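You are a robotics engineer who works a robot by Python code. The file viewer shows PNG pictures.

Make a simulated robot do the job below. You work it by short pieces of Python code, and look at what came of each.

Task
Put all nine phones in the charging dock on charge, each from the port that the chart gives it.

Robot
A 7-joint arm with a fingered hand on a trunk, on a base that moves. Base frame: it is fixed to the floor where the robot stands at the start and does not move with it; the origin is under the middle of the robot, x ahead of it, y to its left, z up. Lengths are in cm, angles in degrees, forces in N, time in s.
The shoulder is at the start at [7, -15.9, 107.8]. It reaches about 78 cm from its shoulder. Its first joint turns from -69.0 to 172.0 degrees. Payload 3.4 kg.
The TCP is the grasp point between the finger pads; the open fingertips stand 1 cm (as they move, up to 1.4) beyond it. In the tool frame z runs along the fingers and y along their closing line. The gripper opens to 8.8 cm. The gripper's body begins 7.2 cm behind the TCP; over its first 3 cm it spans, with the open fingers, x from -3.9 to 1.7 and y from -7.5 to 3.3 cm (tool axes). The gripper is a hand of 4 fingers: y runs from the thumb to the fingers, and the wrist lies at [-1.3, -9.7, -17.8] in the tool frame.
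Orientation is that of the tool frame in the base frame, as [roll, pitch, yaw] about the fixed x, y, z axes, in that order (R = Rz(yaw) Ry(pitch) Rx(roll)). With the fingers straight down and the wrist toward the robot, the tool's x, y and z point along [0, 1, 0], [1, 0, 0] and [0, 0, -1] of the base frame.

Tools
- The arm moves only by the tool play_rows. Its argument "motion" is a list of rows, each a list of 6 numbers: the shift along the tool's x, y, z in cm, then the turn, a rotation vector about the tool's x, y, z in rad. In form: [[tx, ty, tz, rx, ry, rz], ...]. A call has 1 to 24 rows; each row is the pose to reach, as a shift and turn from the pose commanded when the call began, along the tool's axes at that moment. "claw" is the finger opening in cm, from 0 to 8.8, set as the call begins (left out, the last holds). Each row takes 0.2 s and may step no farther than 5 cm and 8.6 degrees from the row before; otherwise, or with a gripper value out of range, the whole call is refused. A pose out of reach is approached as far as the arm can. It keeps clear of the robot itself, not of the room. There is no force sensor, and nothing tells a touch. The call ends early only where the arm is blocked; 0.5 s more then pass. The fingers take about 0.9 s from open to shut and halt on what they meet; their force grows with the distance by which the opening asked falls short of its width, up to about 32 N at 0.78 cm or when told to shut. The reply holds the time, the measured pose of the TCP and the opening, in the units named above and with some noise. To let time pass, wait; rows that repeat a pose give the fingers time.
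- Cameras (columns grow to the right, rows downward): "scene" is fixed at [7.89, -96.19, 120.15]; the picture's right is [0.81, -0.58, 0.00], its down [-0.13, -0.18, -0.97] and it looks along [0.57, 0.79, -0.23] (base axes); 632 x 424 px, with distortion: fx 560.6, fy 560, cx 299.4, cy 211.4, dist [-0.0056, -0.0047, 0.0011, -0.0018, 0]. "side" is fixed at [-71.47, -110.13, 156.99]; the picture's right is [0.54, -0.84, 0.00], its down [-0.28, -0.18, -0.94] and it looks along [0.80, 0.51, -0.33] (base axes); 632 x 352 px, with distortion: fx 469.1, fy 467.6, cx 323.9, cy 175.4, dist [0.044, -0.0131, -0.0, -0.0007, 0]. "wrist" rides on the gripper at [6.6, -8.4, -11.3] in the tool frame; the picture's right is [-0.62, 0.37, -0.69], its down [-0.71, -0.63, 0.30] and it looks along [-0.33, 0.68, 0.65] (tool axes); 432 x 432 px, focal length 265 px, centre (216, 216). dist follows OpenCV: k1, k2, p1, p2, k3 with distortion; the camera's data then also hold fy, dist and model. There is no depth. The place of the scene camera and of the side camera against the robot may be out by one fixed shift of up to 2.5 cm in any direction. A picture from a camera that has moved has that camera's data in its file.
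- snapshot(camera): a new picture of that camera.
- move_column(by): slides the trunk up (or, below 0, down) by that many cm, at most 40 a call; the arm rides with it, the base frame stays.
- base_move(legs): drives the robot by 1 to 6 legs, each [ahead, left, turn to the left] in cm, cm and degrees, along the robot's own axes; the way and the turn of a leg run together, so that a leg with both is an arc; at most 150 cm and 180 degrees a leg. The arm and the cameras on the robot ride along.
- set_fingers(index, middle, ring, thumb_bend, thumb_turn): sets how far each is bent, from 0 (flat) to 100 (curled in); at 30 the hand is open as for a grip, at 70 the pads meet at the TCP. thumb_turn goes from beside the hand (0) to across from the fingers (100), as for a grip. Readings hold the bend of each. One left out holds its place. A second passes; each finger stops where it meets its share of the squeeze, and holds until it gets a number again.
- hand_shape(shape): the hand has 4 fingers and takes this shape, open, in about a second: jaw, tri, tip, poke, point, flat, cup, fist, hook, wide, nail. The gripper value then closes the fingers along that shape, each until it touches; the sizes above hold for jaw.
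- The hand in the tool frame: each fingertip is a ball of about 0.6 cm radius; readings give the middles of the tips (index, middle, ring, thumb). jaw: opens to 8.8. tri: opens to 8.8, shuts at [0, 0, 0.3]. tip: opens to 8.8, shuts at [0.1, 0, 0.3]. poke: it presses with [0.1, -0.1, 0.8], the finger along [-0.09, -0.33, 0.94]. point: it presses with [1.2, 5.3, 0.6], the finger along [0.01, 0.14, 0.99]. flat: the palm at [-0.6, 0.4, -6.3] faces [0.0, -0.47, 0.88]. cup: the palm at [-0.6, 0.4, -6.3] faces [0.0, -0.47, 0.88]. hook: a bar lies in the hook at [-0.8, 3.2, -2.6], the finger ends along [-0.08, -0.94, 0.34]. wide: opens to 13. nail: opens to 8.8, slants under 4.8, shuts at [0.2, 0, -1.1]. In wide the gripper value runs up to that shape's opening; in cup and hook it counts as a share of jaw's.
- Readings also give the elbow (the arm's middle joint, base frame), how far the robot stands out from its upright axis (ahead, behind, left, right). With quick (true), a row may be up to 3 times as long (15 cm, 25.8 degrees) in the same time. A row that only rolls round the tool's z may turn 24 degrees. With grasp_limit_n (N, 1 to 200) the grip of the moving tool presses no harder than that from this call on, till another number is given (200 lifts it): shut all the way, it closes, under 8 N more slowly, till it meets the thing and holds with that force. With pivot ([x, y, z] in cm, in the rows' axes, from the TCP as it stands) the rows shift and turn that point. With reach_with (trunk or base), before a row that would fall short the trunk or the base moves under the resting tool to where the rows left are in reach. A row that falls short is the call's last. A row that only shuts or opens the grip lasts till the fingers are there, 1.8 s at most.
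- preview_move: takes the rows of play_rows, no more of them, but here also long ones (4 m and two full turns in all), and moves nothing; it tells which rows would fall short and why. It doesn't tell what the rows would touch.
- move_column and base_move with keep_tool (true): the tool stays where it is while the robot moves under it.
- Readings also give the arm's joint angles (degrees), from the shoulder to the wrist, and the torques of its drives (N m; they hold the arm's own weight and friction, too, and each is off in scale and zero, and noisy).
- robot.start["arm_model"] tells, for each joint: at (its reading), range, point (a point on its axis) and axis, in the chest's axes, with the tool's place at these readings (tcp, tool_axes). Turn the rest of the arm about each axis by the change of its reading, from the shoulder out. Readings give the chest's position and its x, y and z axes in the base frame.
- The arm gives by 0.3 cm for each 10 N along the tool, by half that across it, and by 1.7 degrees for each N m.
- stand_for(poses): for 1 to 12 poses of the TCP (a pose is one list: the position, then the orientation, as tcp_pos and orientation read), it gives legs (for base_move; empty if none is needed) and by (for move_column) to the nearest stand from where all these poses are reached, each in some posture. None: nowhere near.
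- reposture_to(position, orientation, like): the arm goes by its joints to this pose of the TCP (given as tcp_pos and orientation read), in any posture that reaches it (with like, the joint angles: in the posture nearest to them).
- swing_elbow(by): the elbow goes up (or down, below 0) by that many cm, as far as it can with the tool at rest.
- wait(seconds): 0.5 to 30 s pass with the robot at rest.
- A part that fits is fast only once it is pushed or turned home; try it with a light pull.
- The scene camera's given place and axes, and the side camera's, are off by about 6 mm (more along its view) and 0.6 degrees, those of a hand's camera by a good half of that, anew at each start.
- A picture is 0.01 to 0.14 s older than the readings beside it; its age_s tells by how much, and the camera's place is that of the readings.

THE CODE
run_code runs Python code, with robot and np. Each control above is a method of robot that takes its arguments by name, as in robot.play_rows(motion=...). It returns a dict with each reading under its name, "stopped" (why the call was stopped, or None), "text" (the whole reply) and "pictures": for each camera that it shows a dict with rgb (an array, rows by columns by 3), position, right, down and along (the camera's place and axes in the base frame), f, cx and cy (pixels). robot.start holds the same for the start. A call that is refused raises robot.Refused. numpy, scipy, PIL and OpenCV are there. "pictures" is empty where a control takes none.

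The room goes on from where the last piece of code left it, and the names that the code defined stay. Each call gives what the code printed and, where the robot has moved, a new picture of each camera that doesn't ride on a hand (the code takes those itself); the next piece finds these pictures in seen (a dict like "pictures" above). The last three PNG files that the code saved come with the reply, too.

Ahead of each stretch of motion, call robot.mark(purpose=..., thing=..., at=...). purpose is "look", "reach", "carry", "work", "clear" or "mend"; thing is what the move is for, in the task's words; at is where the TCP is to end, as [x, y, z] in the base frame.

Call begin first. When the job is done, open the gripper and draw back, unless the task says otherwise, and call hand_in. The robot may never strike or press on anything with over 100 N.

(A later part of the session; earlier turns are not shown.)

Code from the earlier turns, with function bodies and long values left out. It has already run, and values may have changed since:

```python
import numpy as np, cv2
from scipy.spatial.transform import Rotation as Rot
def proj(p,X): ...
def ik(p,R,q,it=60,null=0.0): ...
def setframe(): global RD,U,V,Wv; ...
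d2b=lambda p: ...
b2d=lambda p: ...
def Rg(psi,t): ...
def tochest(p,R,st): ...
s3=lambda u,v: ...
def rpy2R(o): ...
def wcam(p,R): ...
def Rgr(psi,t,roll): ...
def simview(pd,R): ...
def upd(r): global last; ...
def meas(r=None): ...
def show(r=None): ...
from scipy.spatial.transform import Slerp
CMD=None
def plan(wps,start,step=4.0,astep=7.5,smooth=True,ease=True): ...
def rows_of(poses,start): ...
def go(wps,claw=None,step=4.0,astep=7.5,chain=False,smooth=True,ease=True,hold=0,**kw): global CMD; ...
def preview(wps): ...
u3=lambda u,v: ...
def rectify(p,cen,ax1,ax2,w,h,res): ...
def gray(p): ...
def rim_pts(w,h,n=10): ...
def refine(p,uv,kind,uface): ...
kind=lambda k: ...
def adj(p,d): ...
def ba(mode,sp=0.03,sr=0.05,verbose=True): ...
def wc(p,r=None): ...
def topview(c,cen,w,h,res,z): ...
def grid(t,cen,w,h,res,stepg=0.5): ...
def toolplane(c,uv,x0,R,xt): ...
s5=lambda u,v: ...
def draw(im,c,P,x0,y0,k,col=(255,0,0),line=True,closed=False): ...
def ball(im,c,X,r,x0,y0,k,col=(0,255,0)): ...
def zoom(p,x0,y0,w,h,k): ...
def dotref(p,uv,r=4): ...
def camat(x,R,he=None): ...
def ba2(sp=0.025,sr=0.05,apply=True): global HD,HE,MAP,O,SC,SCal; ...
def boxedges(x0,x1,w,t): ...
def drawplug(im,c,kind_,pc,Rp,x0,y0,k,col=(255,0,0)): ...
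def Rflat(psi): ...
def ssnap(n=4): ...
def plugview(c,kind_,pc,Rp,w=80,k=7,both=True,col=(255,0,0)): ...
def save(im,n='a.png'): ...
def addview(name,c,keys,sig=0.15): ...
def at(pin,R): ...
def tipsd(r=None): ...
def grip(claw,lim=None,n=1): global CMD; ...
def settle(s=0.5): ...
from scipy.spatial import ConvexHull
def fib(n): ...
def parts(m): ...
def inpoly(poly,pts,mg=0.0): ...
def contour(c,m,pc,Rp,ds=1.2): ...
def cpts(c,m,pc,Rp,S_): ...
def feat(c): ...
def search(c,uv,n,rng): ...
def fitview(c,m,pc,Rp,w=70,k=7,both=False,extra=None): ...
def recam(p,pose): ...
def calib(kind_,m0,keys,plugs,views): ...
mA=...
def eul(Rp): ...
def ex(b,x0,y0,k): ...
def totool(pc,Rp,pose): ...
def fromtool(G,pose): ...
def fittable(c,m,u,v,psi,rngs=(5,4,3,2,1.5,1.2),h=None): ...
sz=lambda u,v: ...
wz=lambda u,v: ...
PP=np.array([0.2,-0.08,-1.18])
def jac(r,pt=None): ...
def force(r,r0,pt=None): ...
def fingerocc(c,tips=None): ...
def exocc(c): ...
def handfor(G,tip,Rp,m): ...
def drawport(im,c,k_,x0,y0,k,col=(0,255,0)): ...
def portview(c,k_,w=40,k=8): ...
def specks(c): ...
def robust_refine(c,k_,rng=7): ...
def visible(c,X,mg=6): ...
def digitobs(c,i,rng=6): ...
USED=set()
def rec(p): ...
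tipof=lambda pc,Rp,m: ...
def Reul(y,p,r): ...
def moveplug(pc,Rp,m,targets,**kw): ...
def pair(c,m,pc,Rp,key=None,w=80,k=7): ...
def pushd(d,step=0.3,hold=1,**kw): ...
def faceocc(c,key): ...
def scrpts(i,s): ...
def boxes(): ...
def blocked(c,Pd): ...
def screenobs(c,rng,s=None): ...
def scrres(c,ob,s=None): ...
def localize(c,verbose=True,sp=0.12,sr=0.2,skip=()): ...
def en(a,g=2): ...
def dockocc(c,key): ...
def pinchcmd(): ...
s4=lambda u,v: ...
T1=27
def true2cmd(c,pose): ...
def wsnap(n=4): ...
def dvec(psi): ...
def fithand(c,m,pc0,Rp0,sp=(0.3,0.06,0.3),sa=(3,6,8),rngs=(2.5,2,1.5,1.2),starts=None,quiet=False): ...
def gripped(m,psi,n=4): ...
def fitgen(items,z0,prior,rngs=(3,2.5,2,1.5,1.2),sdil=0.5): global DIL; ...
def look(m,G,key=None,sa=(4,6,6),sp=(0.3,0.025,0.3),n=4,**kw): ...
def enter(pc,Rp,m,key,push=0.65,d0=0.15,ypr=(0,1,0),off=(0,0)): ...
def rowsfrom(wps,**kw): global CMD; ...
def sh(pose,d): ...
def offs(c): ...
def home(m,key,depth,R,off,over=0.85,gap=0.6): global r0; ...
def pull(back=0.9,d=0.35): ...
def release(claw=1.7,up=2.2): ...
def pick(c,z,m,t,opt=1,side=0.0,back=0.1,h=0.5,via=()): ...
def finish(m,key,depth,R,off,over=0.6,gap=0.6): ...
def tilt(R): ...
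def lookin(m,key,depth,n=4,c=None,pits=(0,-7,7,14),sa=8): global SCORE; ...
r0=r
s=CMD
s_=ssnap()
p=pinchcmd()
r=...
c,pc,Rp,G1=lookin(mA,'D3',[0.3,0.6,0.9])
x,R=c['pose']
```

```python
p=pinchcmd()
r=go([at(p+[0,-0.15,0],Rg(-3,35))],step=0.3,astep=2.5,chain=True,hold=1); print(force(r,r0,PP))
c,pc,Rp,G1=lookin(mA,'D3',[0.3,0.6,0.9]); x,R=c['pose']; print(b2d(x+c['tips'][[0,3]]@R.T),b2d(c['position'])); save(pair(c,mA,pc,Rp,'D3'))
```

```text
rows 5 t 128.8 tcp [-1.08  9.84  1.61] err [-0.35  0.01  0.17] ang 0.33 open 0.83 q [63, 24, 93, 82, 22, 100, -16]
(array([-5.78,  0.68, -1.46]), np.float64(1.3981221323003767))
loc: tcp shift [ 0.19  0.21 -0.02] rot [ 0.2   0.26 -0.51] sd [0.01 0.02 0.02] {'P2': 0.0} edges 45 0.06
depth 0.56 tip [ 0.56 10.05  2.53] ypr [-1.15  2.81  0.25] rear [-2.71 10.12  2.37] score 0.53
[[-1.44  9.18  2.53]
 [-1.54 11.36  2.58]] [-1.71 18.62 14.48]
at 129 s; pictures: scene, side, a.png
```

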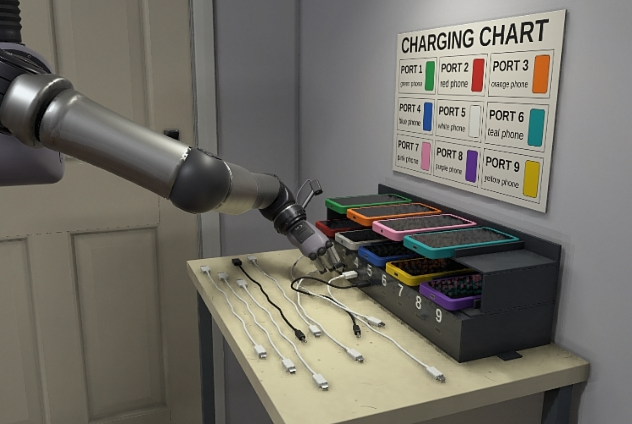

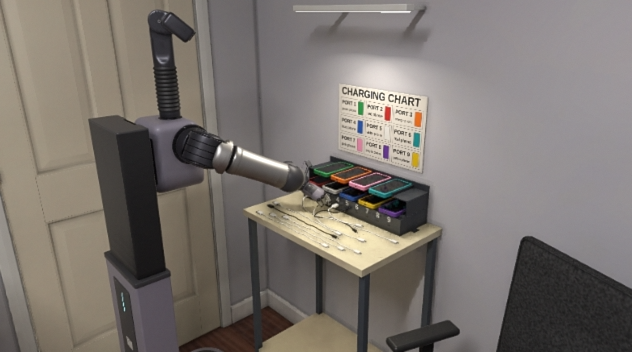

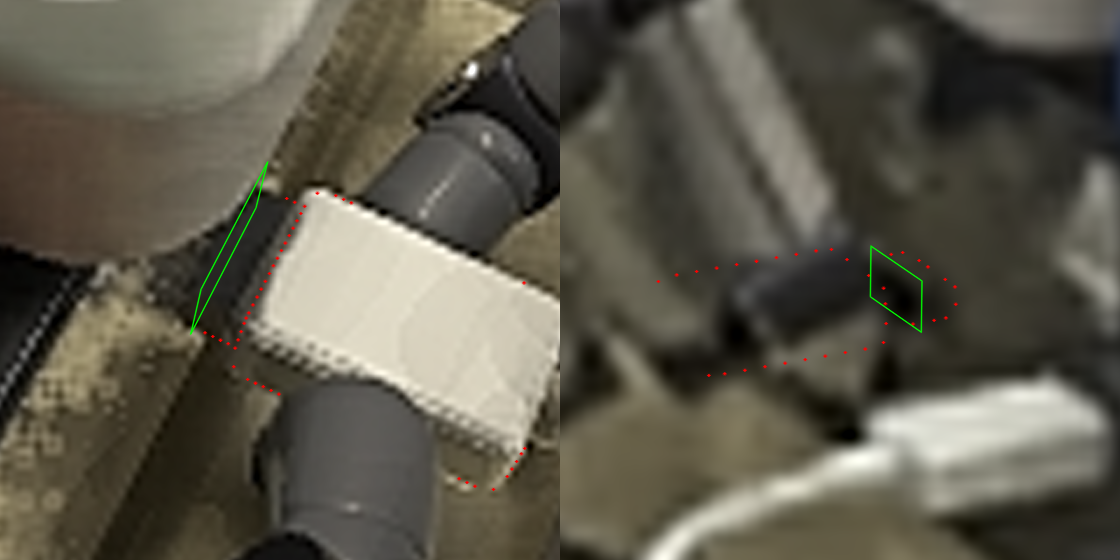

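```python
r=pushd([0.7,-0.1,0],step=0.2,hold=1)
c,pc,Rp,G1=lookin(mA,'D3',[0.6,0.9]); x,R=c['pose']; print(b2d(x+c['tips'][[0,3]]@R.T),b2d(c['position'])); save(pair(c,mA,pc,Rp,'D3'))
```

```text
rows 5 t 130.1 tcp [-0.4   9.77  1.61] err [-0.37  0.04  0.17] ang 0.26 open 0.84 q [63, 24, 93, 80, 22, 99, -17]
F [-9.79  0.61 -0.47] res 3.4
loc: tcp shift [-0.01 -0.06  0.11] rot [-0.02 -0.01 -0.  ] sd [0.02 0.05 0.12] {'P2': 0.0} edges 0 
depth 0.49 tip [ 0.49 10.04  2.51] ypr [ 4.57 -3.43 -0.88] rear [-2.76  9.78  2.71] score 0.41
[[-0.83  8.71  2.63]
 [-1.12 11.01  2.61]] [-1.18 18.35 14.56]
at 130 s; pictures: scene, side, a.png
```

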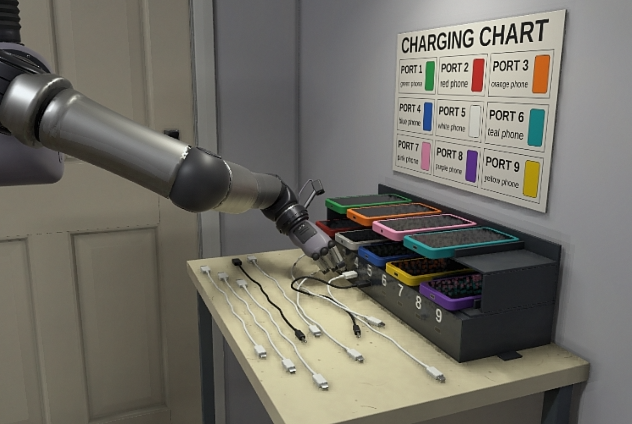

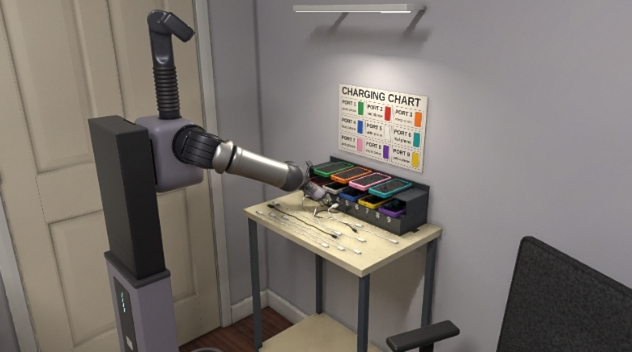

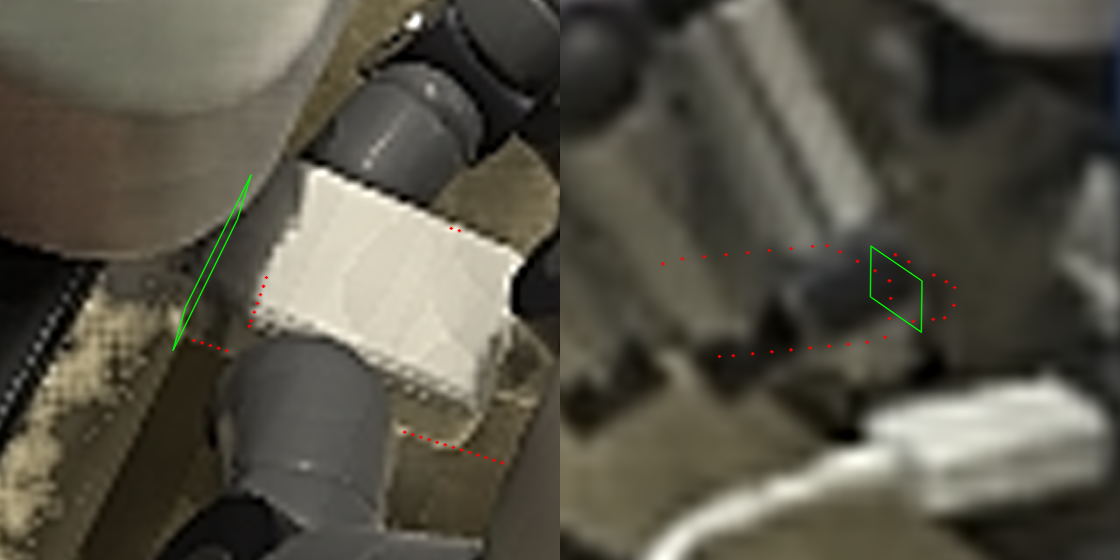

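```python
def rearonly(c,key):
    X=d2b(MAP[key]); P=np.array([X+a*V+b*U+h*Wv for a in(-1.5,1.5) for b in(-0.85,1.5) for h in(-0.45,0.45)]); uv=proj(c,P); c['occ'].append(uv[ConvexHull(uv).vertices]); return c
c=rearonly(fingerocc(c),'D3'); c,pc,Rp,G1=lookin(mA,'D3',[0.55,0.75,0.95],c=c,pits=(0,5)); save(fitview(c,mA,pc,Rp,70,8,True))
```

```text
depth 0.87 tip [ 0.87 10.02  2.49] ypr [ 2.53 -4.7  -0.68] rear [-2.39  9.87  2.76] score 0.27
at 130 s; pictures: a.png
```

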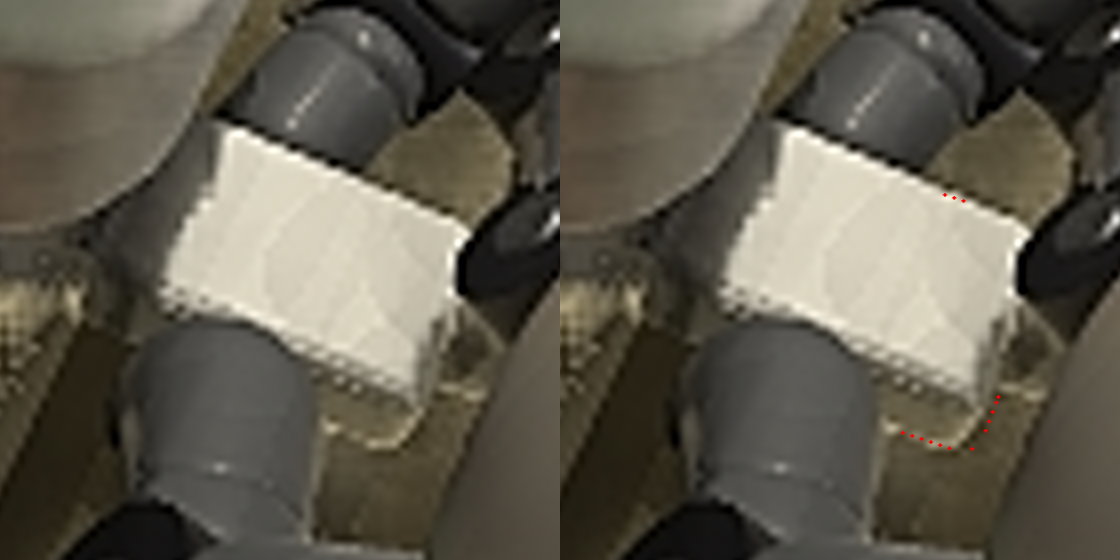

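```python
def finish(m,key,depth,R,off,over=0.6,gap=0.6):
    r=home(m,key,depth,R,off,over,gap); l=m['l']; F,_=force(r,r0,PP)
    c=rearonly(fingerocc(localize(wsnap())),key); c,pc,Rp,G1=lookin(m,key,[l-0.5,l-0.25,l-0.03],c=c,pits=(0,6)); i1=pair(c,m,pc,Rp,key); dep=tipof(pc,Rp,m)[0]-MAP[key][0]
    x,R=c['pose']; print('tips',b2d(x+c['tips'][[0,3]]@R.T).round(2).tolist())
    if dep>l-0.09 and F[0]<-8:
        pull(over+0.15); c=rearonly(fingerocc(localize(wsnap(),False)),key); c,pc,Rp,G1=lookin(m,key,[l-0.25,l-0.03],c=c,pits=(0,6)); USED.add(key)
    else: print('NOT HOME?')
    save(i1); return c,pc,Rp
c,pc,Rp=finish(mA,'D3',0.9,Rg(-1,30),np.array([0,-0.12,0.0]),over=0.65)
s_=ssnap(); save(np.hstack([zoom(s_,190,190,280,216,3),zoom(c,0,0,432,432,1.5)]),'b.png')
```

```text
rows 4 t 131.4 tcp [-2.79  9.74  1.69] err [-0.04 -0.06  0.19] ang 0.34 open 2.22 q [63, 27, 93, 87, 26, 102, -19]
pressed F [-16.11  -0.56  -0.66] lag [-0.79  0.06  0.1 ] open 0.72
loc: tcp shift [ 0.12  0.04 -0.1 ] rot [-0.27  0.07 -0.22] sd [0.01 0.01 0.01] {'P2': 0.1} edges 59 0.11
depth 0.47 tip [ 0.47 10.01  2.54] ypr [-0.92  1.93  0.58] rear [-2.79 10.06  2.43] score 0.56
tips [[-2.73, 9.01, 2.52], [-2.94, 10.81, 2.52]]
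NOT HOME?
at 134 s; pictures: scene, side, a.png, b.png
```

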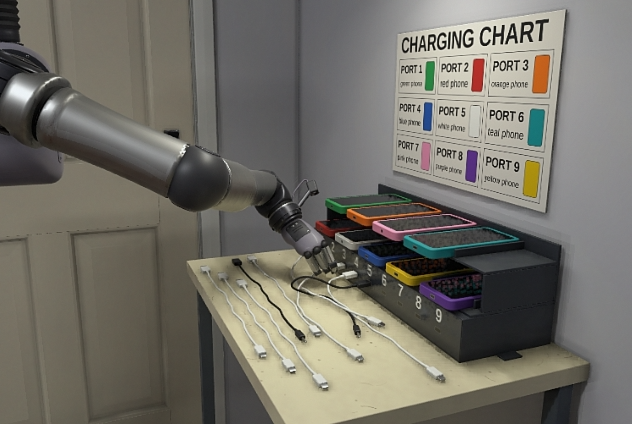

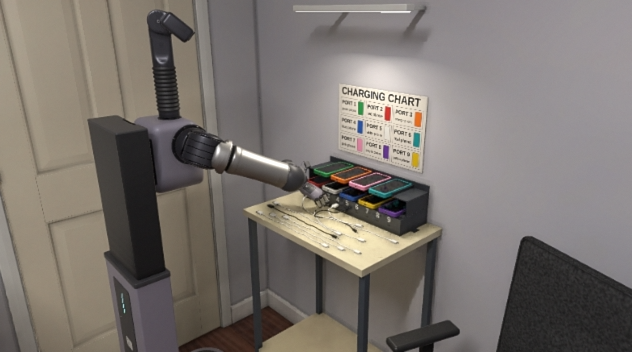

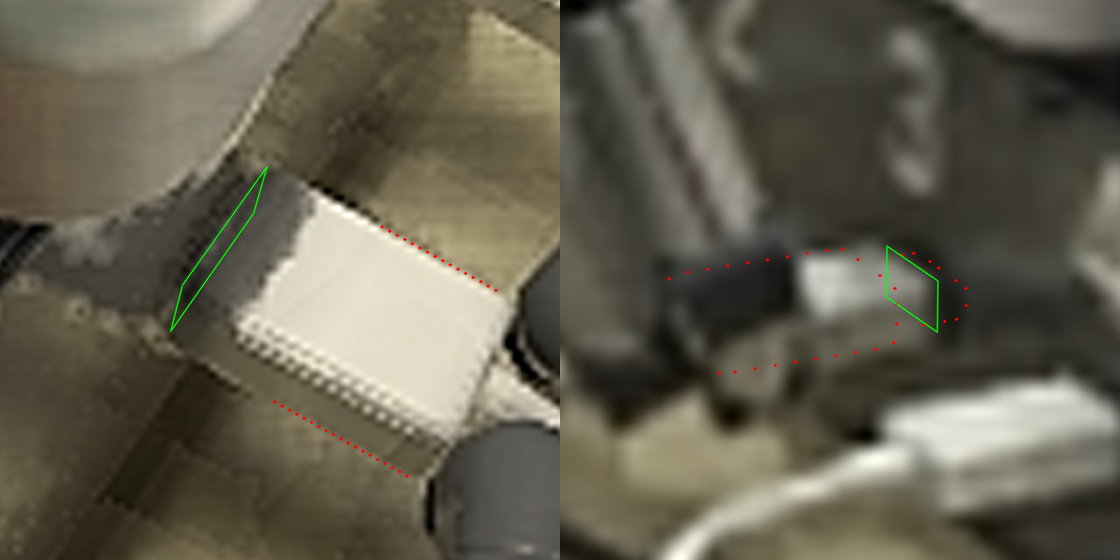

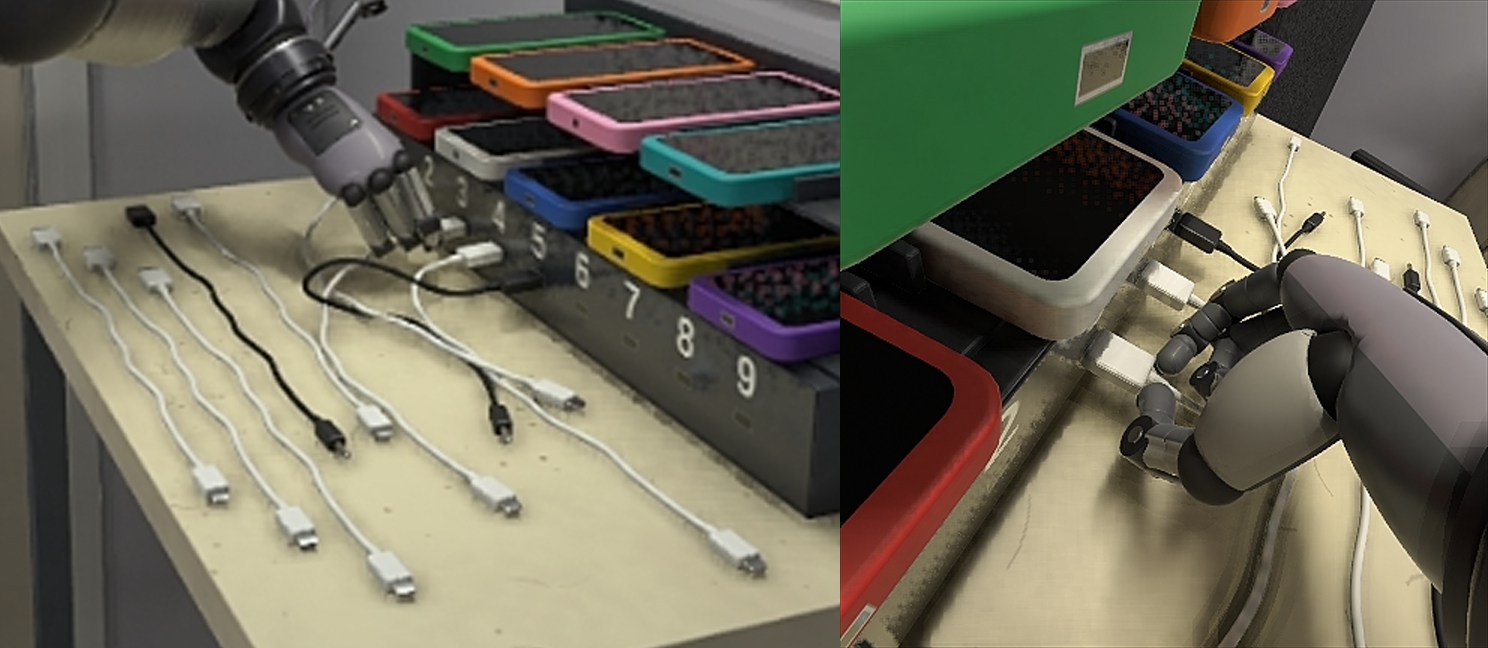

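```python
def finish(m,key,depth,R,off,over=0.6,gap=0.6,fmin=8):
    r=home(m,key,depth,R,off,over,gap); l=m['l']; F,_=force(r,r0,PP); P=MAP[key]
    c=rearonly(fingerocc(localize(wsnap())),key); x,R=c['pose']; tp=b2d(x+c['tips'][[0,3]]@R.T); st=P[0]-m['L']-tp[:,0].mean(); print('tips',tp.round(2).tolist(),'behind home shoulders by %.2f'%st)
    c,pc,Rp,G1=lookin(m,key,[l-0.03],c=c,pits=(0,6)); save(pair(c,m,pc,Rp,key))
    if 0.3<st<0.72 and F[0]<-fmin:
        pull(over+0.15); c=rearonly(fingerocc(localize(wsnap(),False)),key); c,pc,Rp,G1=lookin(m,key,[l-0.03],c=c,pits=(0,6)); USED.add(key)
    else: print('NOT HOME?')
    return c,pc,Rp
pull(0.8); c=rearonly(fingerocc(localize(wsnap(),False)),'D3'); c,pc,Rp,G1=lookin(mA,'D3',[0.92],c=c,pits=(0,6)); USED.add('D3'); i1=fitview(c,mA,pc,Rp,70,9)
robot.mark(purpose="clear",thing="big plug in port 3",at=list(d2b([-4,10,4])))
release()
robot.mark(purpose="reach",thing="big plug of the white cable for port 2",at=list(d2b([-11.4,25.8,-0.5])))
r=go([at([-8,16,7.0],Rg(45,T1)),at([-12.8,23.8,4.0],Rg(88,T1))],claw=2.5,step=2.5,astep=7.5,hold=1); r0=r
c=fingerocc(localize(wsnap())); z=fittable(c,mA,-13.0,25.6,90); zD=fittable(c,mA,-16.5,25,90)
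cen=[-14,24]; save(np.hstack([i1,grid(topview(c,cen,12,12.6,0.02,0.5),cen,12,12.6,0.02)[:630]]))
```

```text
pull F [ 3.03 -0.41  0.33] open 0.0
depth 0.94 tip [0.94 9.99 2.55] ypr [-1.58  1.94  0.58] rear [-2.33 10.08  2.44] score 0.57
rows 13 t 141.2 tcp [-12.7   24.08   2.79] err [ 0.01 -0.08 -0.07] ang 0.26 open 2.55 q [70, 45, 80, 117, 24, 50, -73]
loc: tcp shift [0.06 0.04 0.02] rot [-0.06  0.01 -0.06] sd [0.07 0.07 0.05] {'P1': 0.0, 'T19': 0.1, 'T21': 0.2} edges 0 
on table [-13.07  25.98  88.28] sd [0.01 0.01 0.44] rms 0.13
on table [-16.42  25.24  89.87] sd [0.   0.01 0.31] rms 0.23
at 141 s; pictures: scene, side, a.png
```

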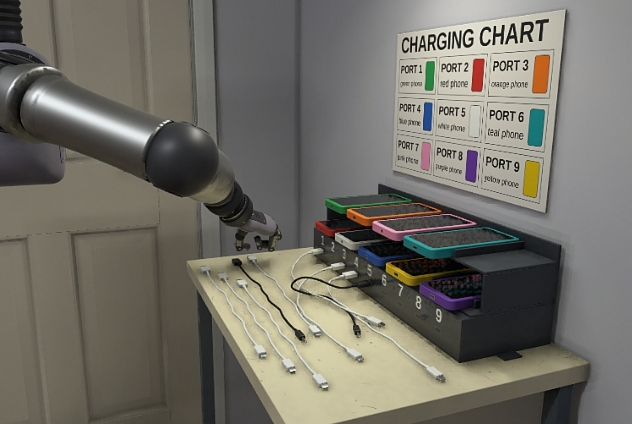

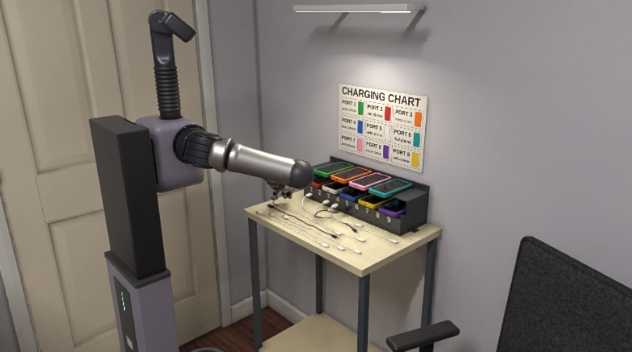

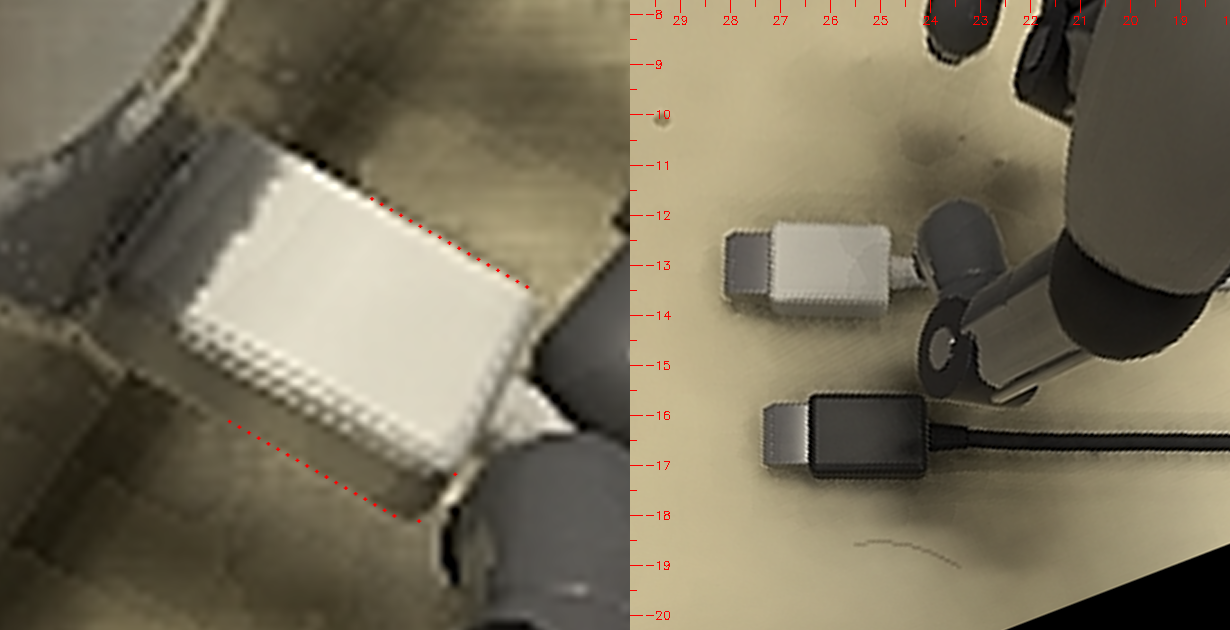

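```python
via=[at([-12.95,25.6,2.0],Rgr(88.5,T1,8)),at([-12.9,25.85,1.02],Rgr(88.5,T1,8)),at([-11.05,25.85,1.0],Rgr(88.5,T1,5)),at([-11.25,25.85,0.5],Rgr(88.5,T1,0))]
r=go([true2cmd(c,w) for w in via],step=0.7,chain=True,smooth=False); print('down',tipsd().round(2).tolist(),force(r,r0,PP)[0])
r=grip(0,5,n=3); c,pc,Rp,G=gripped(mA,88); save(pair(c,mA,pc,Rp))
```

```text
rows 9 t 143.4 tcp [-11.07  26.19  -0.29] err [ 0.16 -0.05  0.31] ang 0.16 open 2.57 q [67, 38, 80, 108, 22, 47, -73]
down [[-9.25, 25.83, 0.81], [-12.88, 25.92, 0.91]] [ 0.48 -0.86  4.32]
grip t 144.6 None open 1.39 tips [0.26, 1.1, -1.09] [0.23, -1.46, -1.22] dock [[-10.16, 25.99, 0.77], [-12.72, 25.97, 0.89]]
loc: tcp shift [ 0.08 -0.   -0.07] rot [ 0.04 -0.03 -0.09] sd [0.06 0.06 0.05] {'P1': 0.2, 'n1': 0.1, 'n2': 1.0, 'T19': 0.1, 'T20': 0.2} edges 0 
fit d [-0.07 -0.03  0.   -0.01 -0.26 -2.19] sd [1.82 0.96 0.72] rms 0.12 score 0.66
plug [-11.34  25.9    0.43] [85.81  0.26 -0.01] inhand [ 0.03 -0.15 -0.89] tips mid [-11.36  25.98   0.77]
at 145 s; pictures: scene, side, a.png
```

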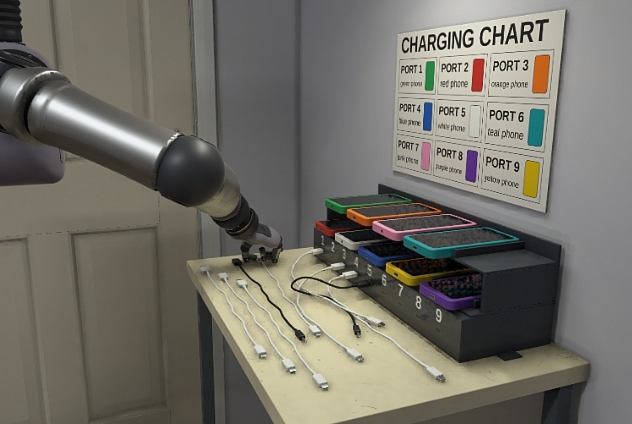

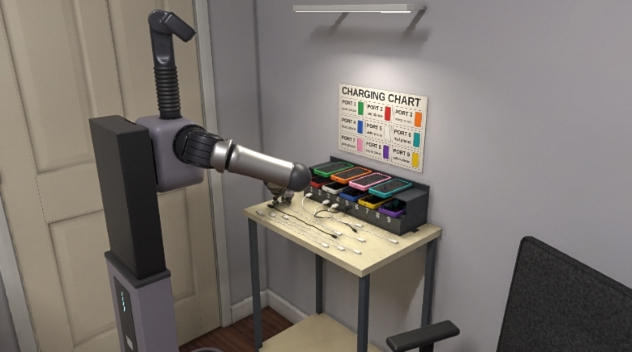

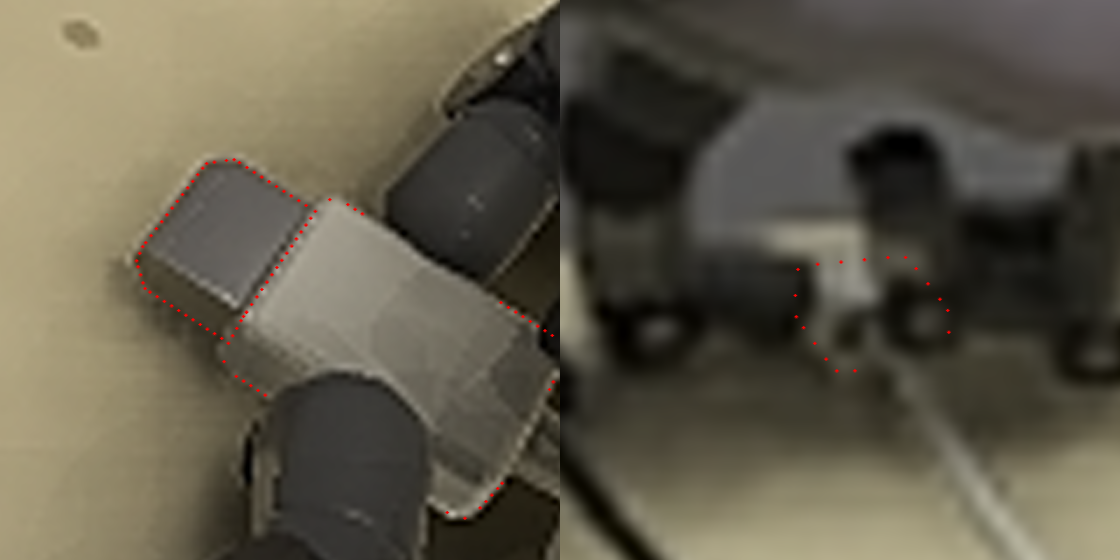

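```python
robot.mark(purpose="carry",thing="big plug of the white cable to port 2",at=list(d2b([-4.5,15,1.8])))
p=pinchcmd(); R=CMD[1]
w=[at(p+[0,0,1.6],R),at([-10.8,23,4.8],Rg(70,T1)),at([-7.5,16.5,5.5],Rg(22,28)),handfor(G,[-2.6,15,2.65],Reul(-2,2,0),mA)]
r=go(w,step=2,astep=7.5,hold=1,chain=True); r0=r
c,pc,Rp,G=look(mA,G); s_=ssnap(); save(np.hstack([pair(c,mA,pc,Rp,'D2'),zoom(s_,230,230,187,140,4)])); print(tilt(c['pose'][1]))
```

```text
rows 14 t 147.8 tcp [-4.25 14.84  1.81] err [ 0.05 -0.09  0.03] ang 0.60 open 1.18 q [61, 20, 96, 86, 24, 107, -20]
loc: tcp shift [-0.04  0.07 -0.1 ] rot [-0.12 -0.16  0.24] sd [0.03 0.02 0.04] {'P1': 0.3, 'D2': 0.2} edges 71 0.09
fit d [ 0.03  0.   -0.04  1.75 -1.41  0.32] sd [2.14 1.24 0.95] rms 0.21 score 0.66
tip [-2.54 14.99  2.58] ypr [-2.03  2.83  1.66] inhand [ 0.04 -0.15 -0.84] tips mid [ 0.22 -0.19 -1.11]
27.979941117978967
at 148 s; pictures: scene, side, a.png
```

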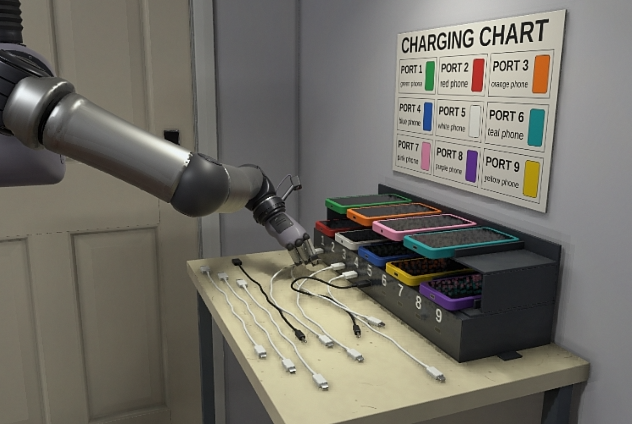

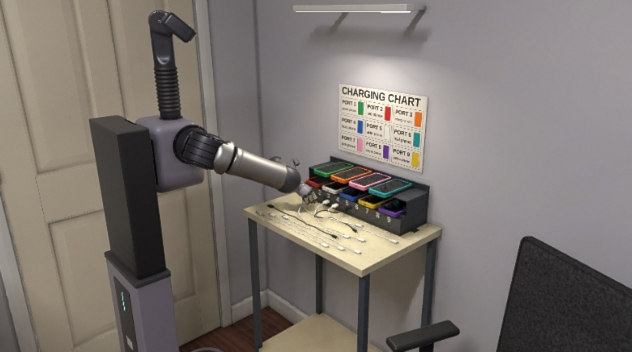

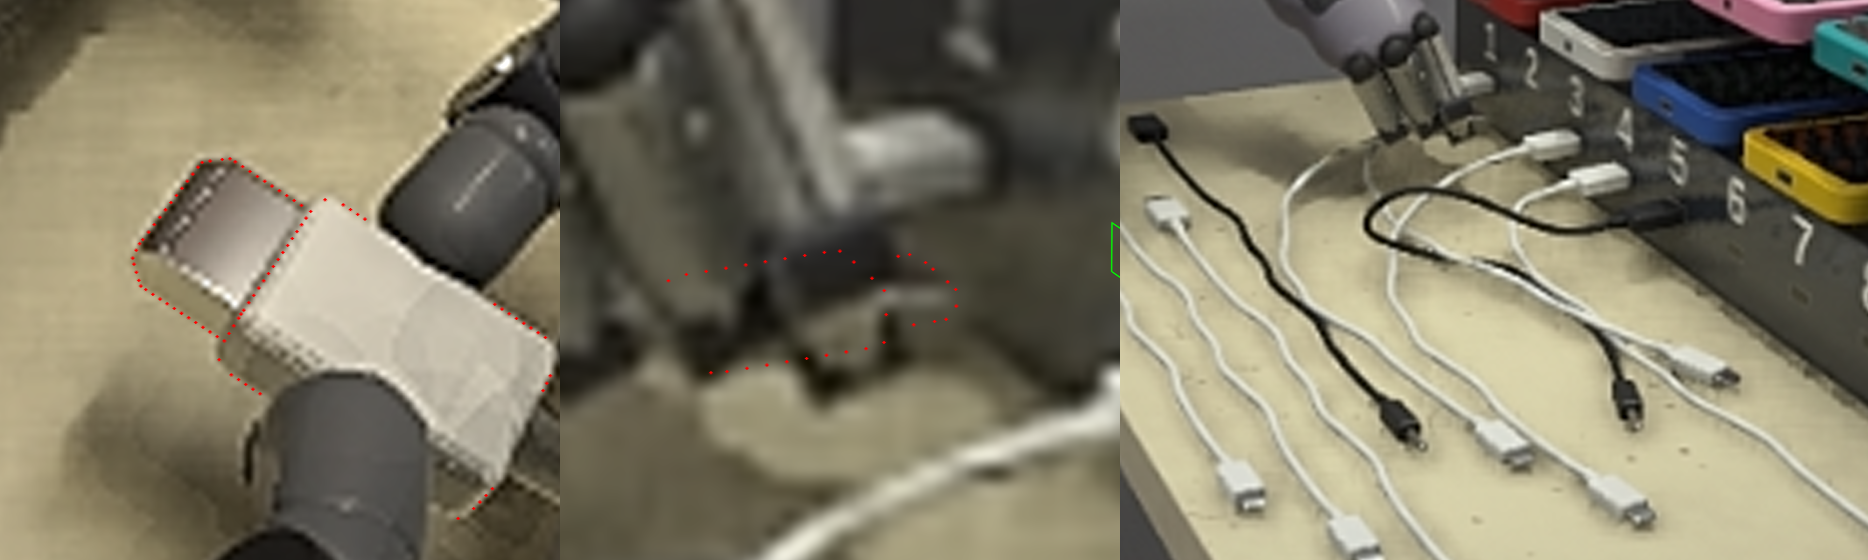

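```python
def enter(pc,Rp,m,key,push=0.75,d0=0.15,ypr=(0,1,0),off=(0,0),twist=-3,lim=15):
    P=MAP[key]+[0,off[0],off[1]]; g=P[0]-tipof(pc,Rp,m)[0]; tg=[(P+[d0,0,0],Reul(*ypr))]
    if g>0.9: tg=[(P+[-0.6,0,0],Reul(*ypr))]+tg
    r=moveplug(pc,Rp,m,tg,step=0.5,astep=3,hold=0,ease=False); F,_=force(r,r0,PP); print('mouth F',F)
    if F[0]<-3: print('resists at the mouth'); return False
    R=Rot.from_euler('z',twist,degrees=True).as_matrix()@CMD[1]
    r=go([at(pinchcmd()+[push,0,0],R)],step=0.2,hold=1,ease=False,chain=True,claw=0,grasp_limit_n=lim); print('F',force(r,r0,PP)[0]); return True
robot.mark(purpose="work",thing="big plug of the white cable into port 2",at=list(d2b([-2.5,15,1.6])))
OFF=offs(c); print(OFF)
ok=enter(pc,Rp,mA,'D2',push=0.75,ypr=(-1,2.5,1))
c,pc,Rp,G1=lookin(mA,'D2',[0.0,0.3,0.55]); save(pair(c,mA,pc,Rp,'D2'))
```

```text
[-0.03  0.01  0.07]
rows 6 t 149.6 tcp [-1.52 14.96  1.77] err [0.09 0.06 0.02] ang 0.46 open 1.17 q [63, 18, 95, 79, 25, 103, -24]
mouth F [-1.43 -0.25  0.42]
rows 5 t 151.0 tcp [-1.16 14.82  1.71] err [-0.29 -0.06 -0.04] ang 0.33 open 1.11 q [63, 16, 96, 75, 26, 103, -23]
F [-7.71 -3.53  0.24]
loc: tcp shift [0.01 0.05 0.05] rot [ 0.   -0.08 -0.08] sd [0.03 0.03 0.09]  edges 43 0.10
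depth 0.47 tip [ 0.47 15.07  2.48] ypr [ 3.99 -3.92 -0.3 ] rear [-2.79 14.84  2.7 ] score 0.48
at 151 s; pictures: scene, side, a.png
```

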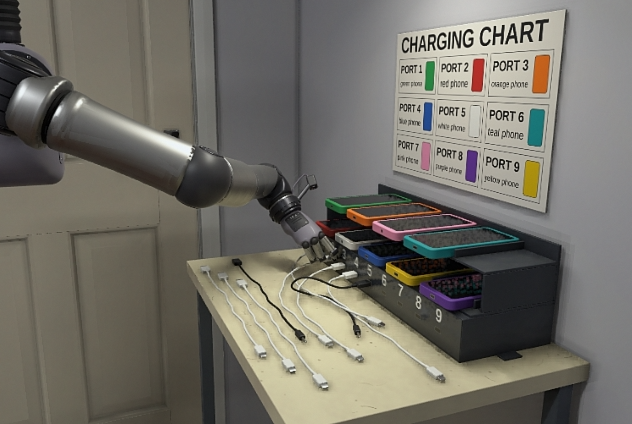

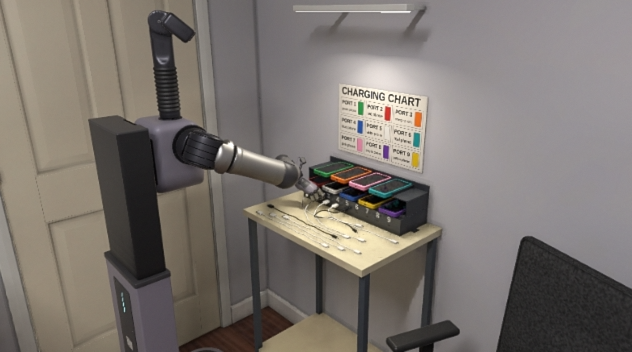

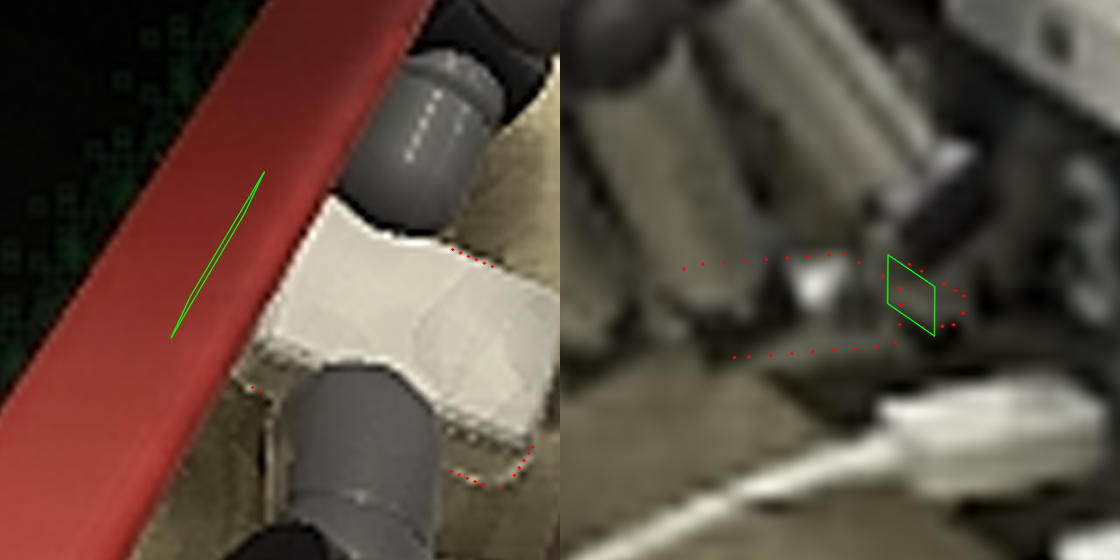

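```python
def slipback(m,key,depth,R,off):
    global r0
    P=MAP[key]; p=pinchcmd(); rear=P[0]+depth-m['l']-m['L']; tg=np.array([rear-0.85,P[1],P[2]-0.05])+off
    r=go([at(p+[-0.45,0,0],CMD[1]),at(tg,R)],claw=m['W']+0.5,step=0.8,astep=4,chain=True); r0=r
    c=dockocc(faceocc(fingerocc(localize(wsnap())),key),key); c,pc,Rp,_=lookin(m,key,[depth-0.2,depth+0.05],c=c,pits=(0,6,12)); x,R=c['pose']; mid=b2d(x+c['tips'][[0,3]]@R.T).mean(0); print('tips mid',mid)
    return c,pc,Rp,mid
def press(m,key,pc,Rp,mid,over=0.65,gap=0.6,fmin=8):
    P=MAP[key]; l=m['l']; rear=b2d(pc-Rp[:,0]*(m['L']/2+0.3)); s=CMD
    d0=np.array([0,np.clip(rear[1]-mid[1],-0.3,0.3)*0.7,np.clip(rear[2]-mid[2],-0.7,0.2)]); d1=np.array([P[0]-m['L']-0.55+over-mid[0],P[1]-mid[1],P[2]-0.03-mid[2]])
    n=int(np.ceil(d1[0]/0.3)); first=[sh(s,d0)]*3 if np.linalg.norm(d0)>0.15 else [s]
    r=rowsfrom(first+[sh(s,[d1[0]*(i+1)/n,*(d0[1:]+(d1[1:]-d0[1:])*min(1,(i+1)/n*1.7))]) for i in range(n)]+[sh(s,d1)],claw=gap,grasp_limit_n=25); F,_=force(r,r0,PP); print('pressed F',F,'open',r['opening'])
    c=rearonly(fingerocc(localize(wsnap(),False)),key); x,R=c['pose']; tp=b2d(x+c['tips'][[0,3]]@R.T); st=P[0]-m['L']-tp[:,0].mean(); print('tips',tp.round(2).tolist(),'behind home shoulders by %.2f'%st)
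    c,pc,Rp,G1=lookin(m,key,[l-0.03],c=c,pits=(0,6)); im=pair(c,m,pc,Rp,key)
    if 0.25<st<0.72 and F[0]<-fmin:
        pull(over+0.15); c=rearonly(fingerocc(localize(wsnap(),False)),key); c,pc,Rp,G1=lookin(m,key,[l-0.03],c=c,pits=(0,6)); USED.add(key)
    else: print('NOT HOME?')
    return c,pc,Rp,im
c,pc,Rp,mid=slipback(mA,'D2',0.45,Rg(-1,28),OFF); i1=fitview(c,mA,pc,Rp,80,7)
if SCORE>0.45 and tipof(pc,Rp,mA)[0]>0.25:
    c,pc,Rp,im=press(mA,'D2',pc,Rp,mid); save(np.hstack([i1,im]))
else: save(pair(c,mA,pc,Rp,'D2'))
```

```text
rows 4 t 152.4 tcp [-3.37 14.95  1.39] err [-0.05  0.03 -0.03] ang 0.26 open 2.03 q [61, 18, 96, 82, 24, 106, -20]
loc: tcp shift [ 0.05 -0.02 -0.06] rot [-0.16 -0.1   0.09] sd [0.03 0.02 0.04] {'P1': 0.2} edges 70 0.12
depth 0.47 tip [ 0.47 15.05  2.56] ypr [4.02 3.16 0.1 ] rear [-2.79 14.82  2.38] score 0.67
tips mid [-3.61 15.03  2.41]
pressed F [-13.8   -0.56  -2.92] open 0.65
tips [[-2.8, 14.07, 2.48], [-3.15, 15.92, 2.61]] behind home shoulders by 0.65
depth 0.88 tip [ 0.88 15.    2.57] ypr [-0.93  2.51  0.4 ] rear [-2.39 15.05  2.42] score 0.61
pull F [4.13 0.13 0.53] open 0.01
depth 1.00 tip [ 1.   15.    2.58] ypr [-0.95  3.01 -0.01] rear [-2.27 15.05  2.41] score 0.65
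at 157 s; pictures: scene, side, a.png
```

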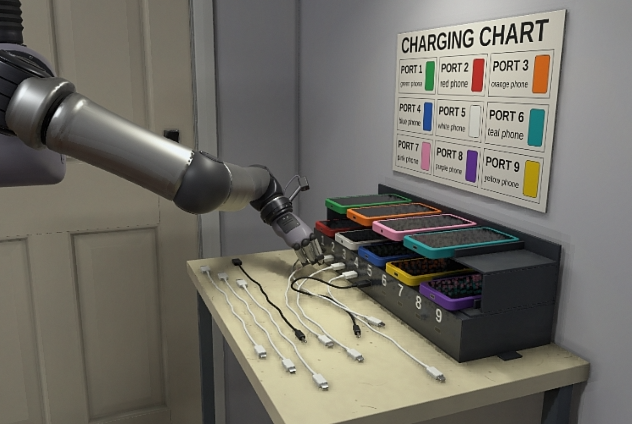

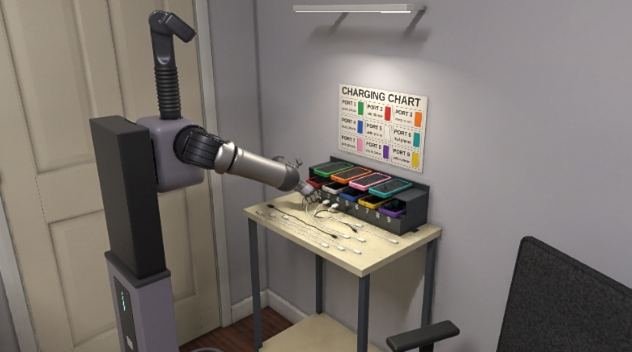

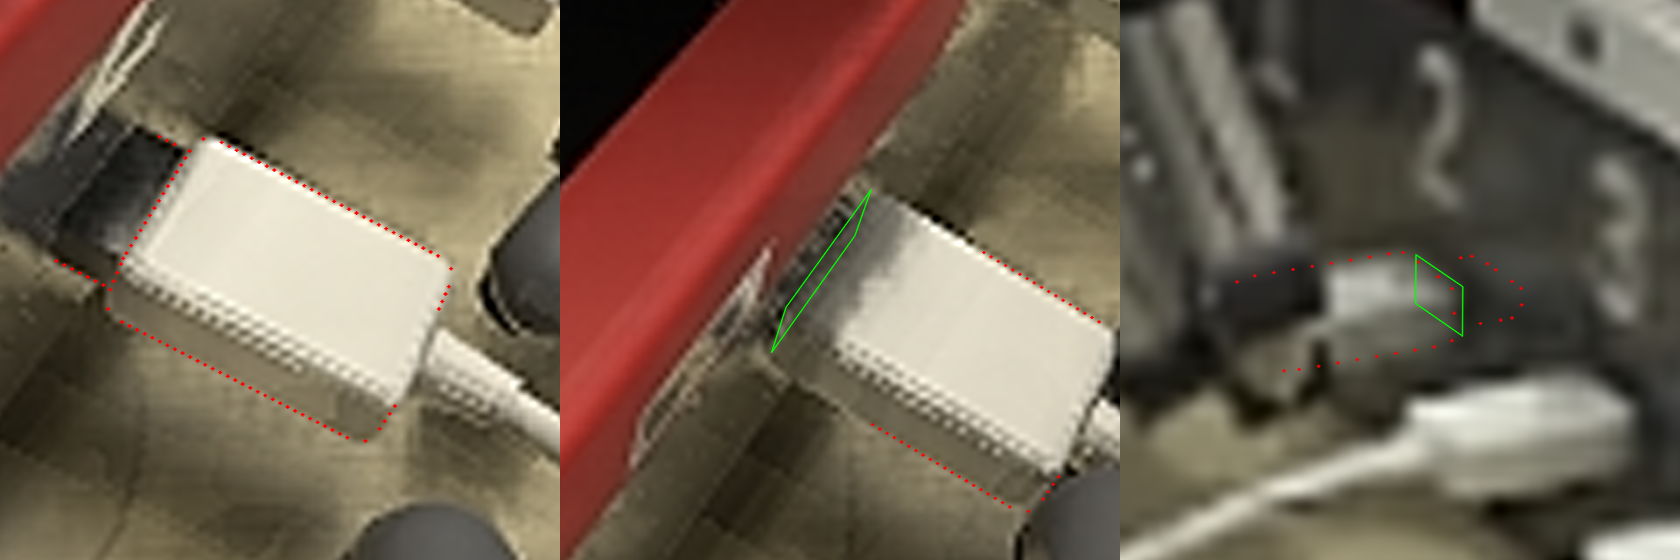

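```python
s_=ssnap(8); cen=[-13,-10]; save(grid(topview(s_,cen,44,28,0.04,0.4),cen,44,28,0.04,1))
Rg2=lambda psi,t:Rg(psi+180,-t)
def prev(wps,sub=1):
    st=CMD; P=[]; cur=st
    for w in wps:
        sl=Slerp([0,1],Rot.from_matrix([cur[1],w[1]]))
        for k in range(1,sub+1): P.append((cur[0]+(w[0]-cur[0])*k/sub,sl(k/sub).as_matrix()))
        cur=w
    print(robot.preview_move(motion=rows_of(P,st))['text'])
w=[at([-5,15,6],Rg(0,28)),at([-11,2,10],Rg(35,0)),at([-8.7,-11.2,4],Rg2(-115,30)),at([-8.7,-11.2,0.5],Rg2(-115,30)),at([-16,-6,7],Rg2(-85,30)),at([-13,6,9],Rg2(-35,31)),at([-5,9.6,7.5],Rg2(0,32)),at([-2,9.6,7.5],Rg2(0,32))]
prev(w,2)
q=np.array(last['joint angles']); Rc=np.array(last['chest axes']).T; cp=np.array(last['chest position']); cur=CMD
for w_ in w:
    sl=Slerp([0,1],Rot.from_matrix([cur[1],w_[1]]))
    for k in(0.25,0.5,0.75,1): q,e=ik(Rc.T@(cur[0]+(w_[0]-cur[0])*k-cp),Rc.T@sl(k).as_matrix(),q,it=25,null=0.2)
    cur=w_; print(q.round(0),'%.1f'%e)
```

```text
every row is in reach
fingertips at the last pose, as now bent (base frame): [[70.7, -22.2, 92.2], [69.6, -22.8, 95.6], [70.3, -23.2, 96.9], [70.3, -23.5, 92.3]]
[102.   9.  47.  90.  71.  83.   4.] 0.0
[127.  32.  29. 115.  71.  66. -46.] 0.0
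[118.  31.  13.  99.  59.  54. -84.] 0.0
[112.  28.  13.  95.  57.  51. -79.] 0.0
[136.  32.  -0. 129.  23.  50. -73.] 0.0
[137.  32.   6. 128. -14.  29. -80.] 0.0
[101.  53.  54.  97. -50. -19. -91.] 0.0
[ 93.  51.  64.  88. -52. -25. -92.] 0.0
at 157 s; pictures: scene, side, a.png
```

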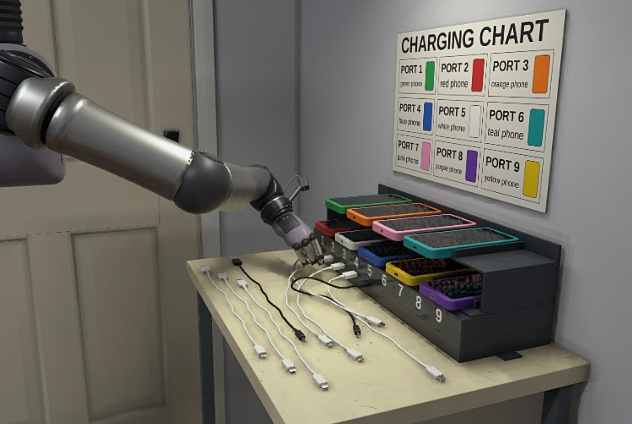

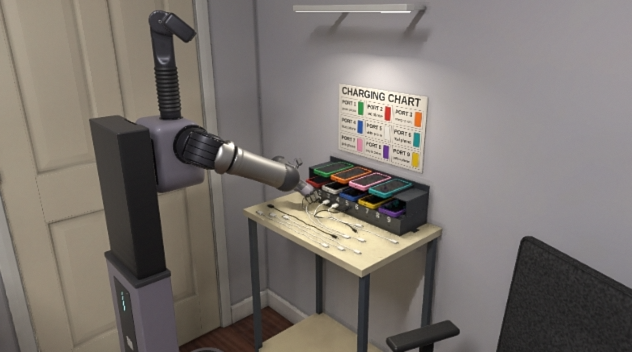

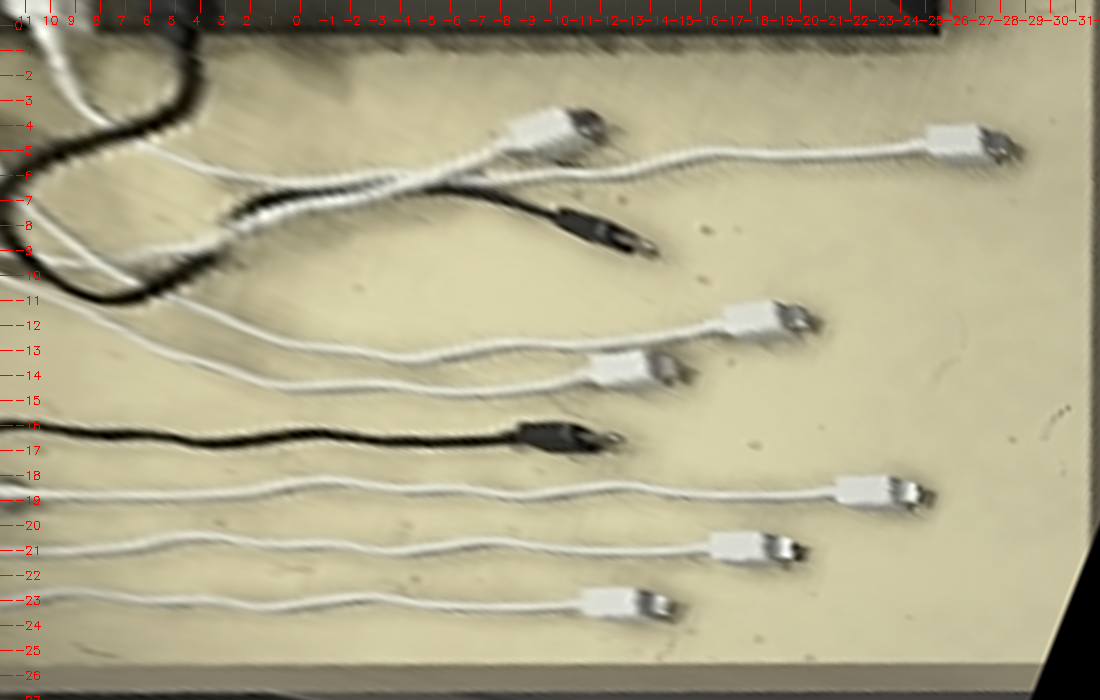

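```python
import inspect
s_=ssnap(); w_=wsnap()
save(zoom(s_,0,0,632,424,2),'a.png'); save(zoom(w_,0,0,432,432,2),'b.png')
```

```text
at 157 s; pictures: a.png, b.png
```

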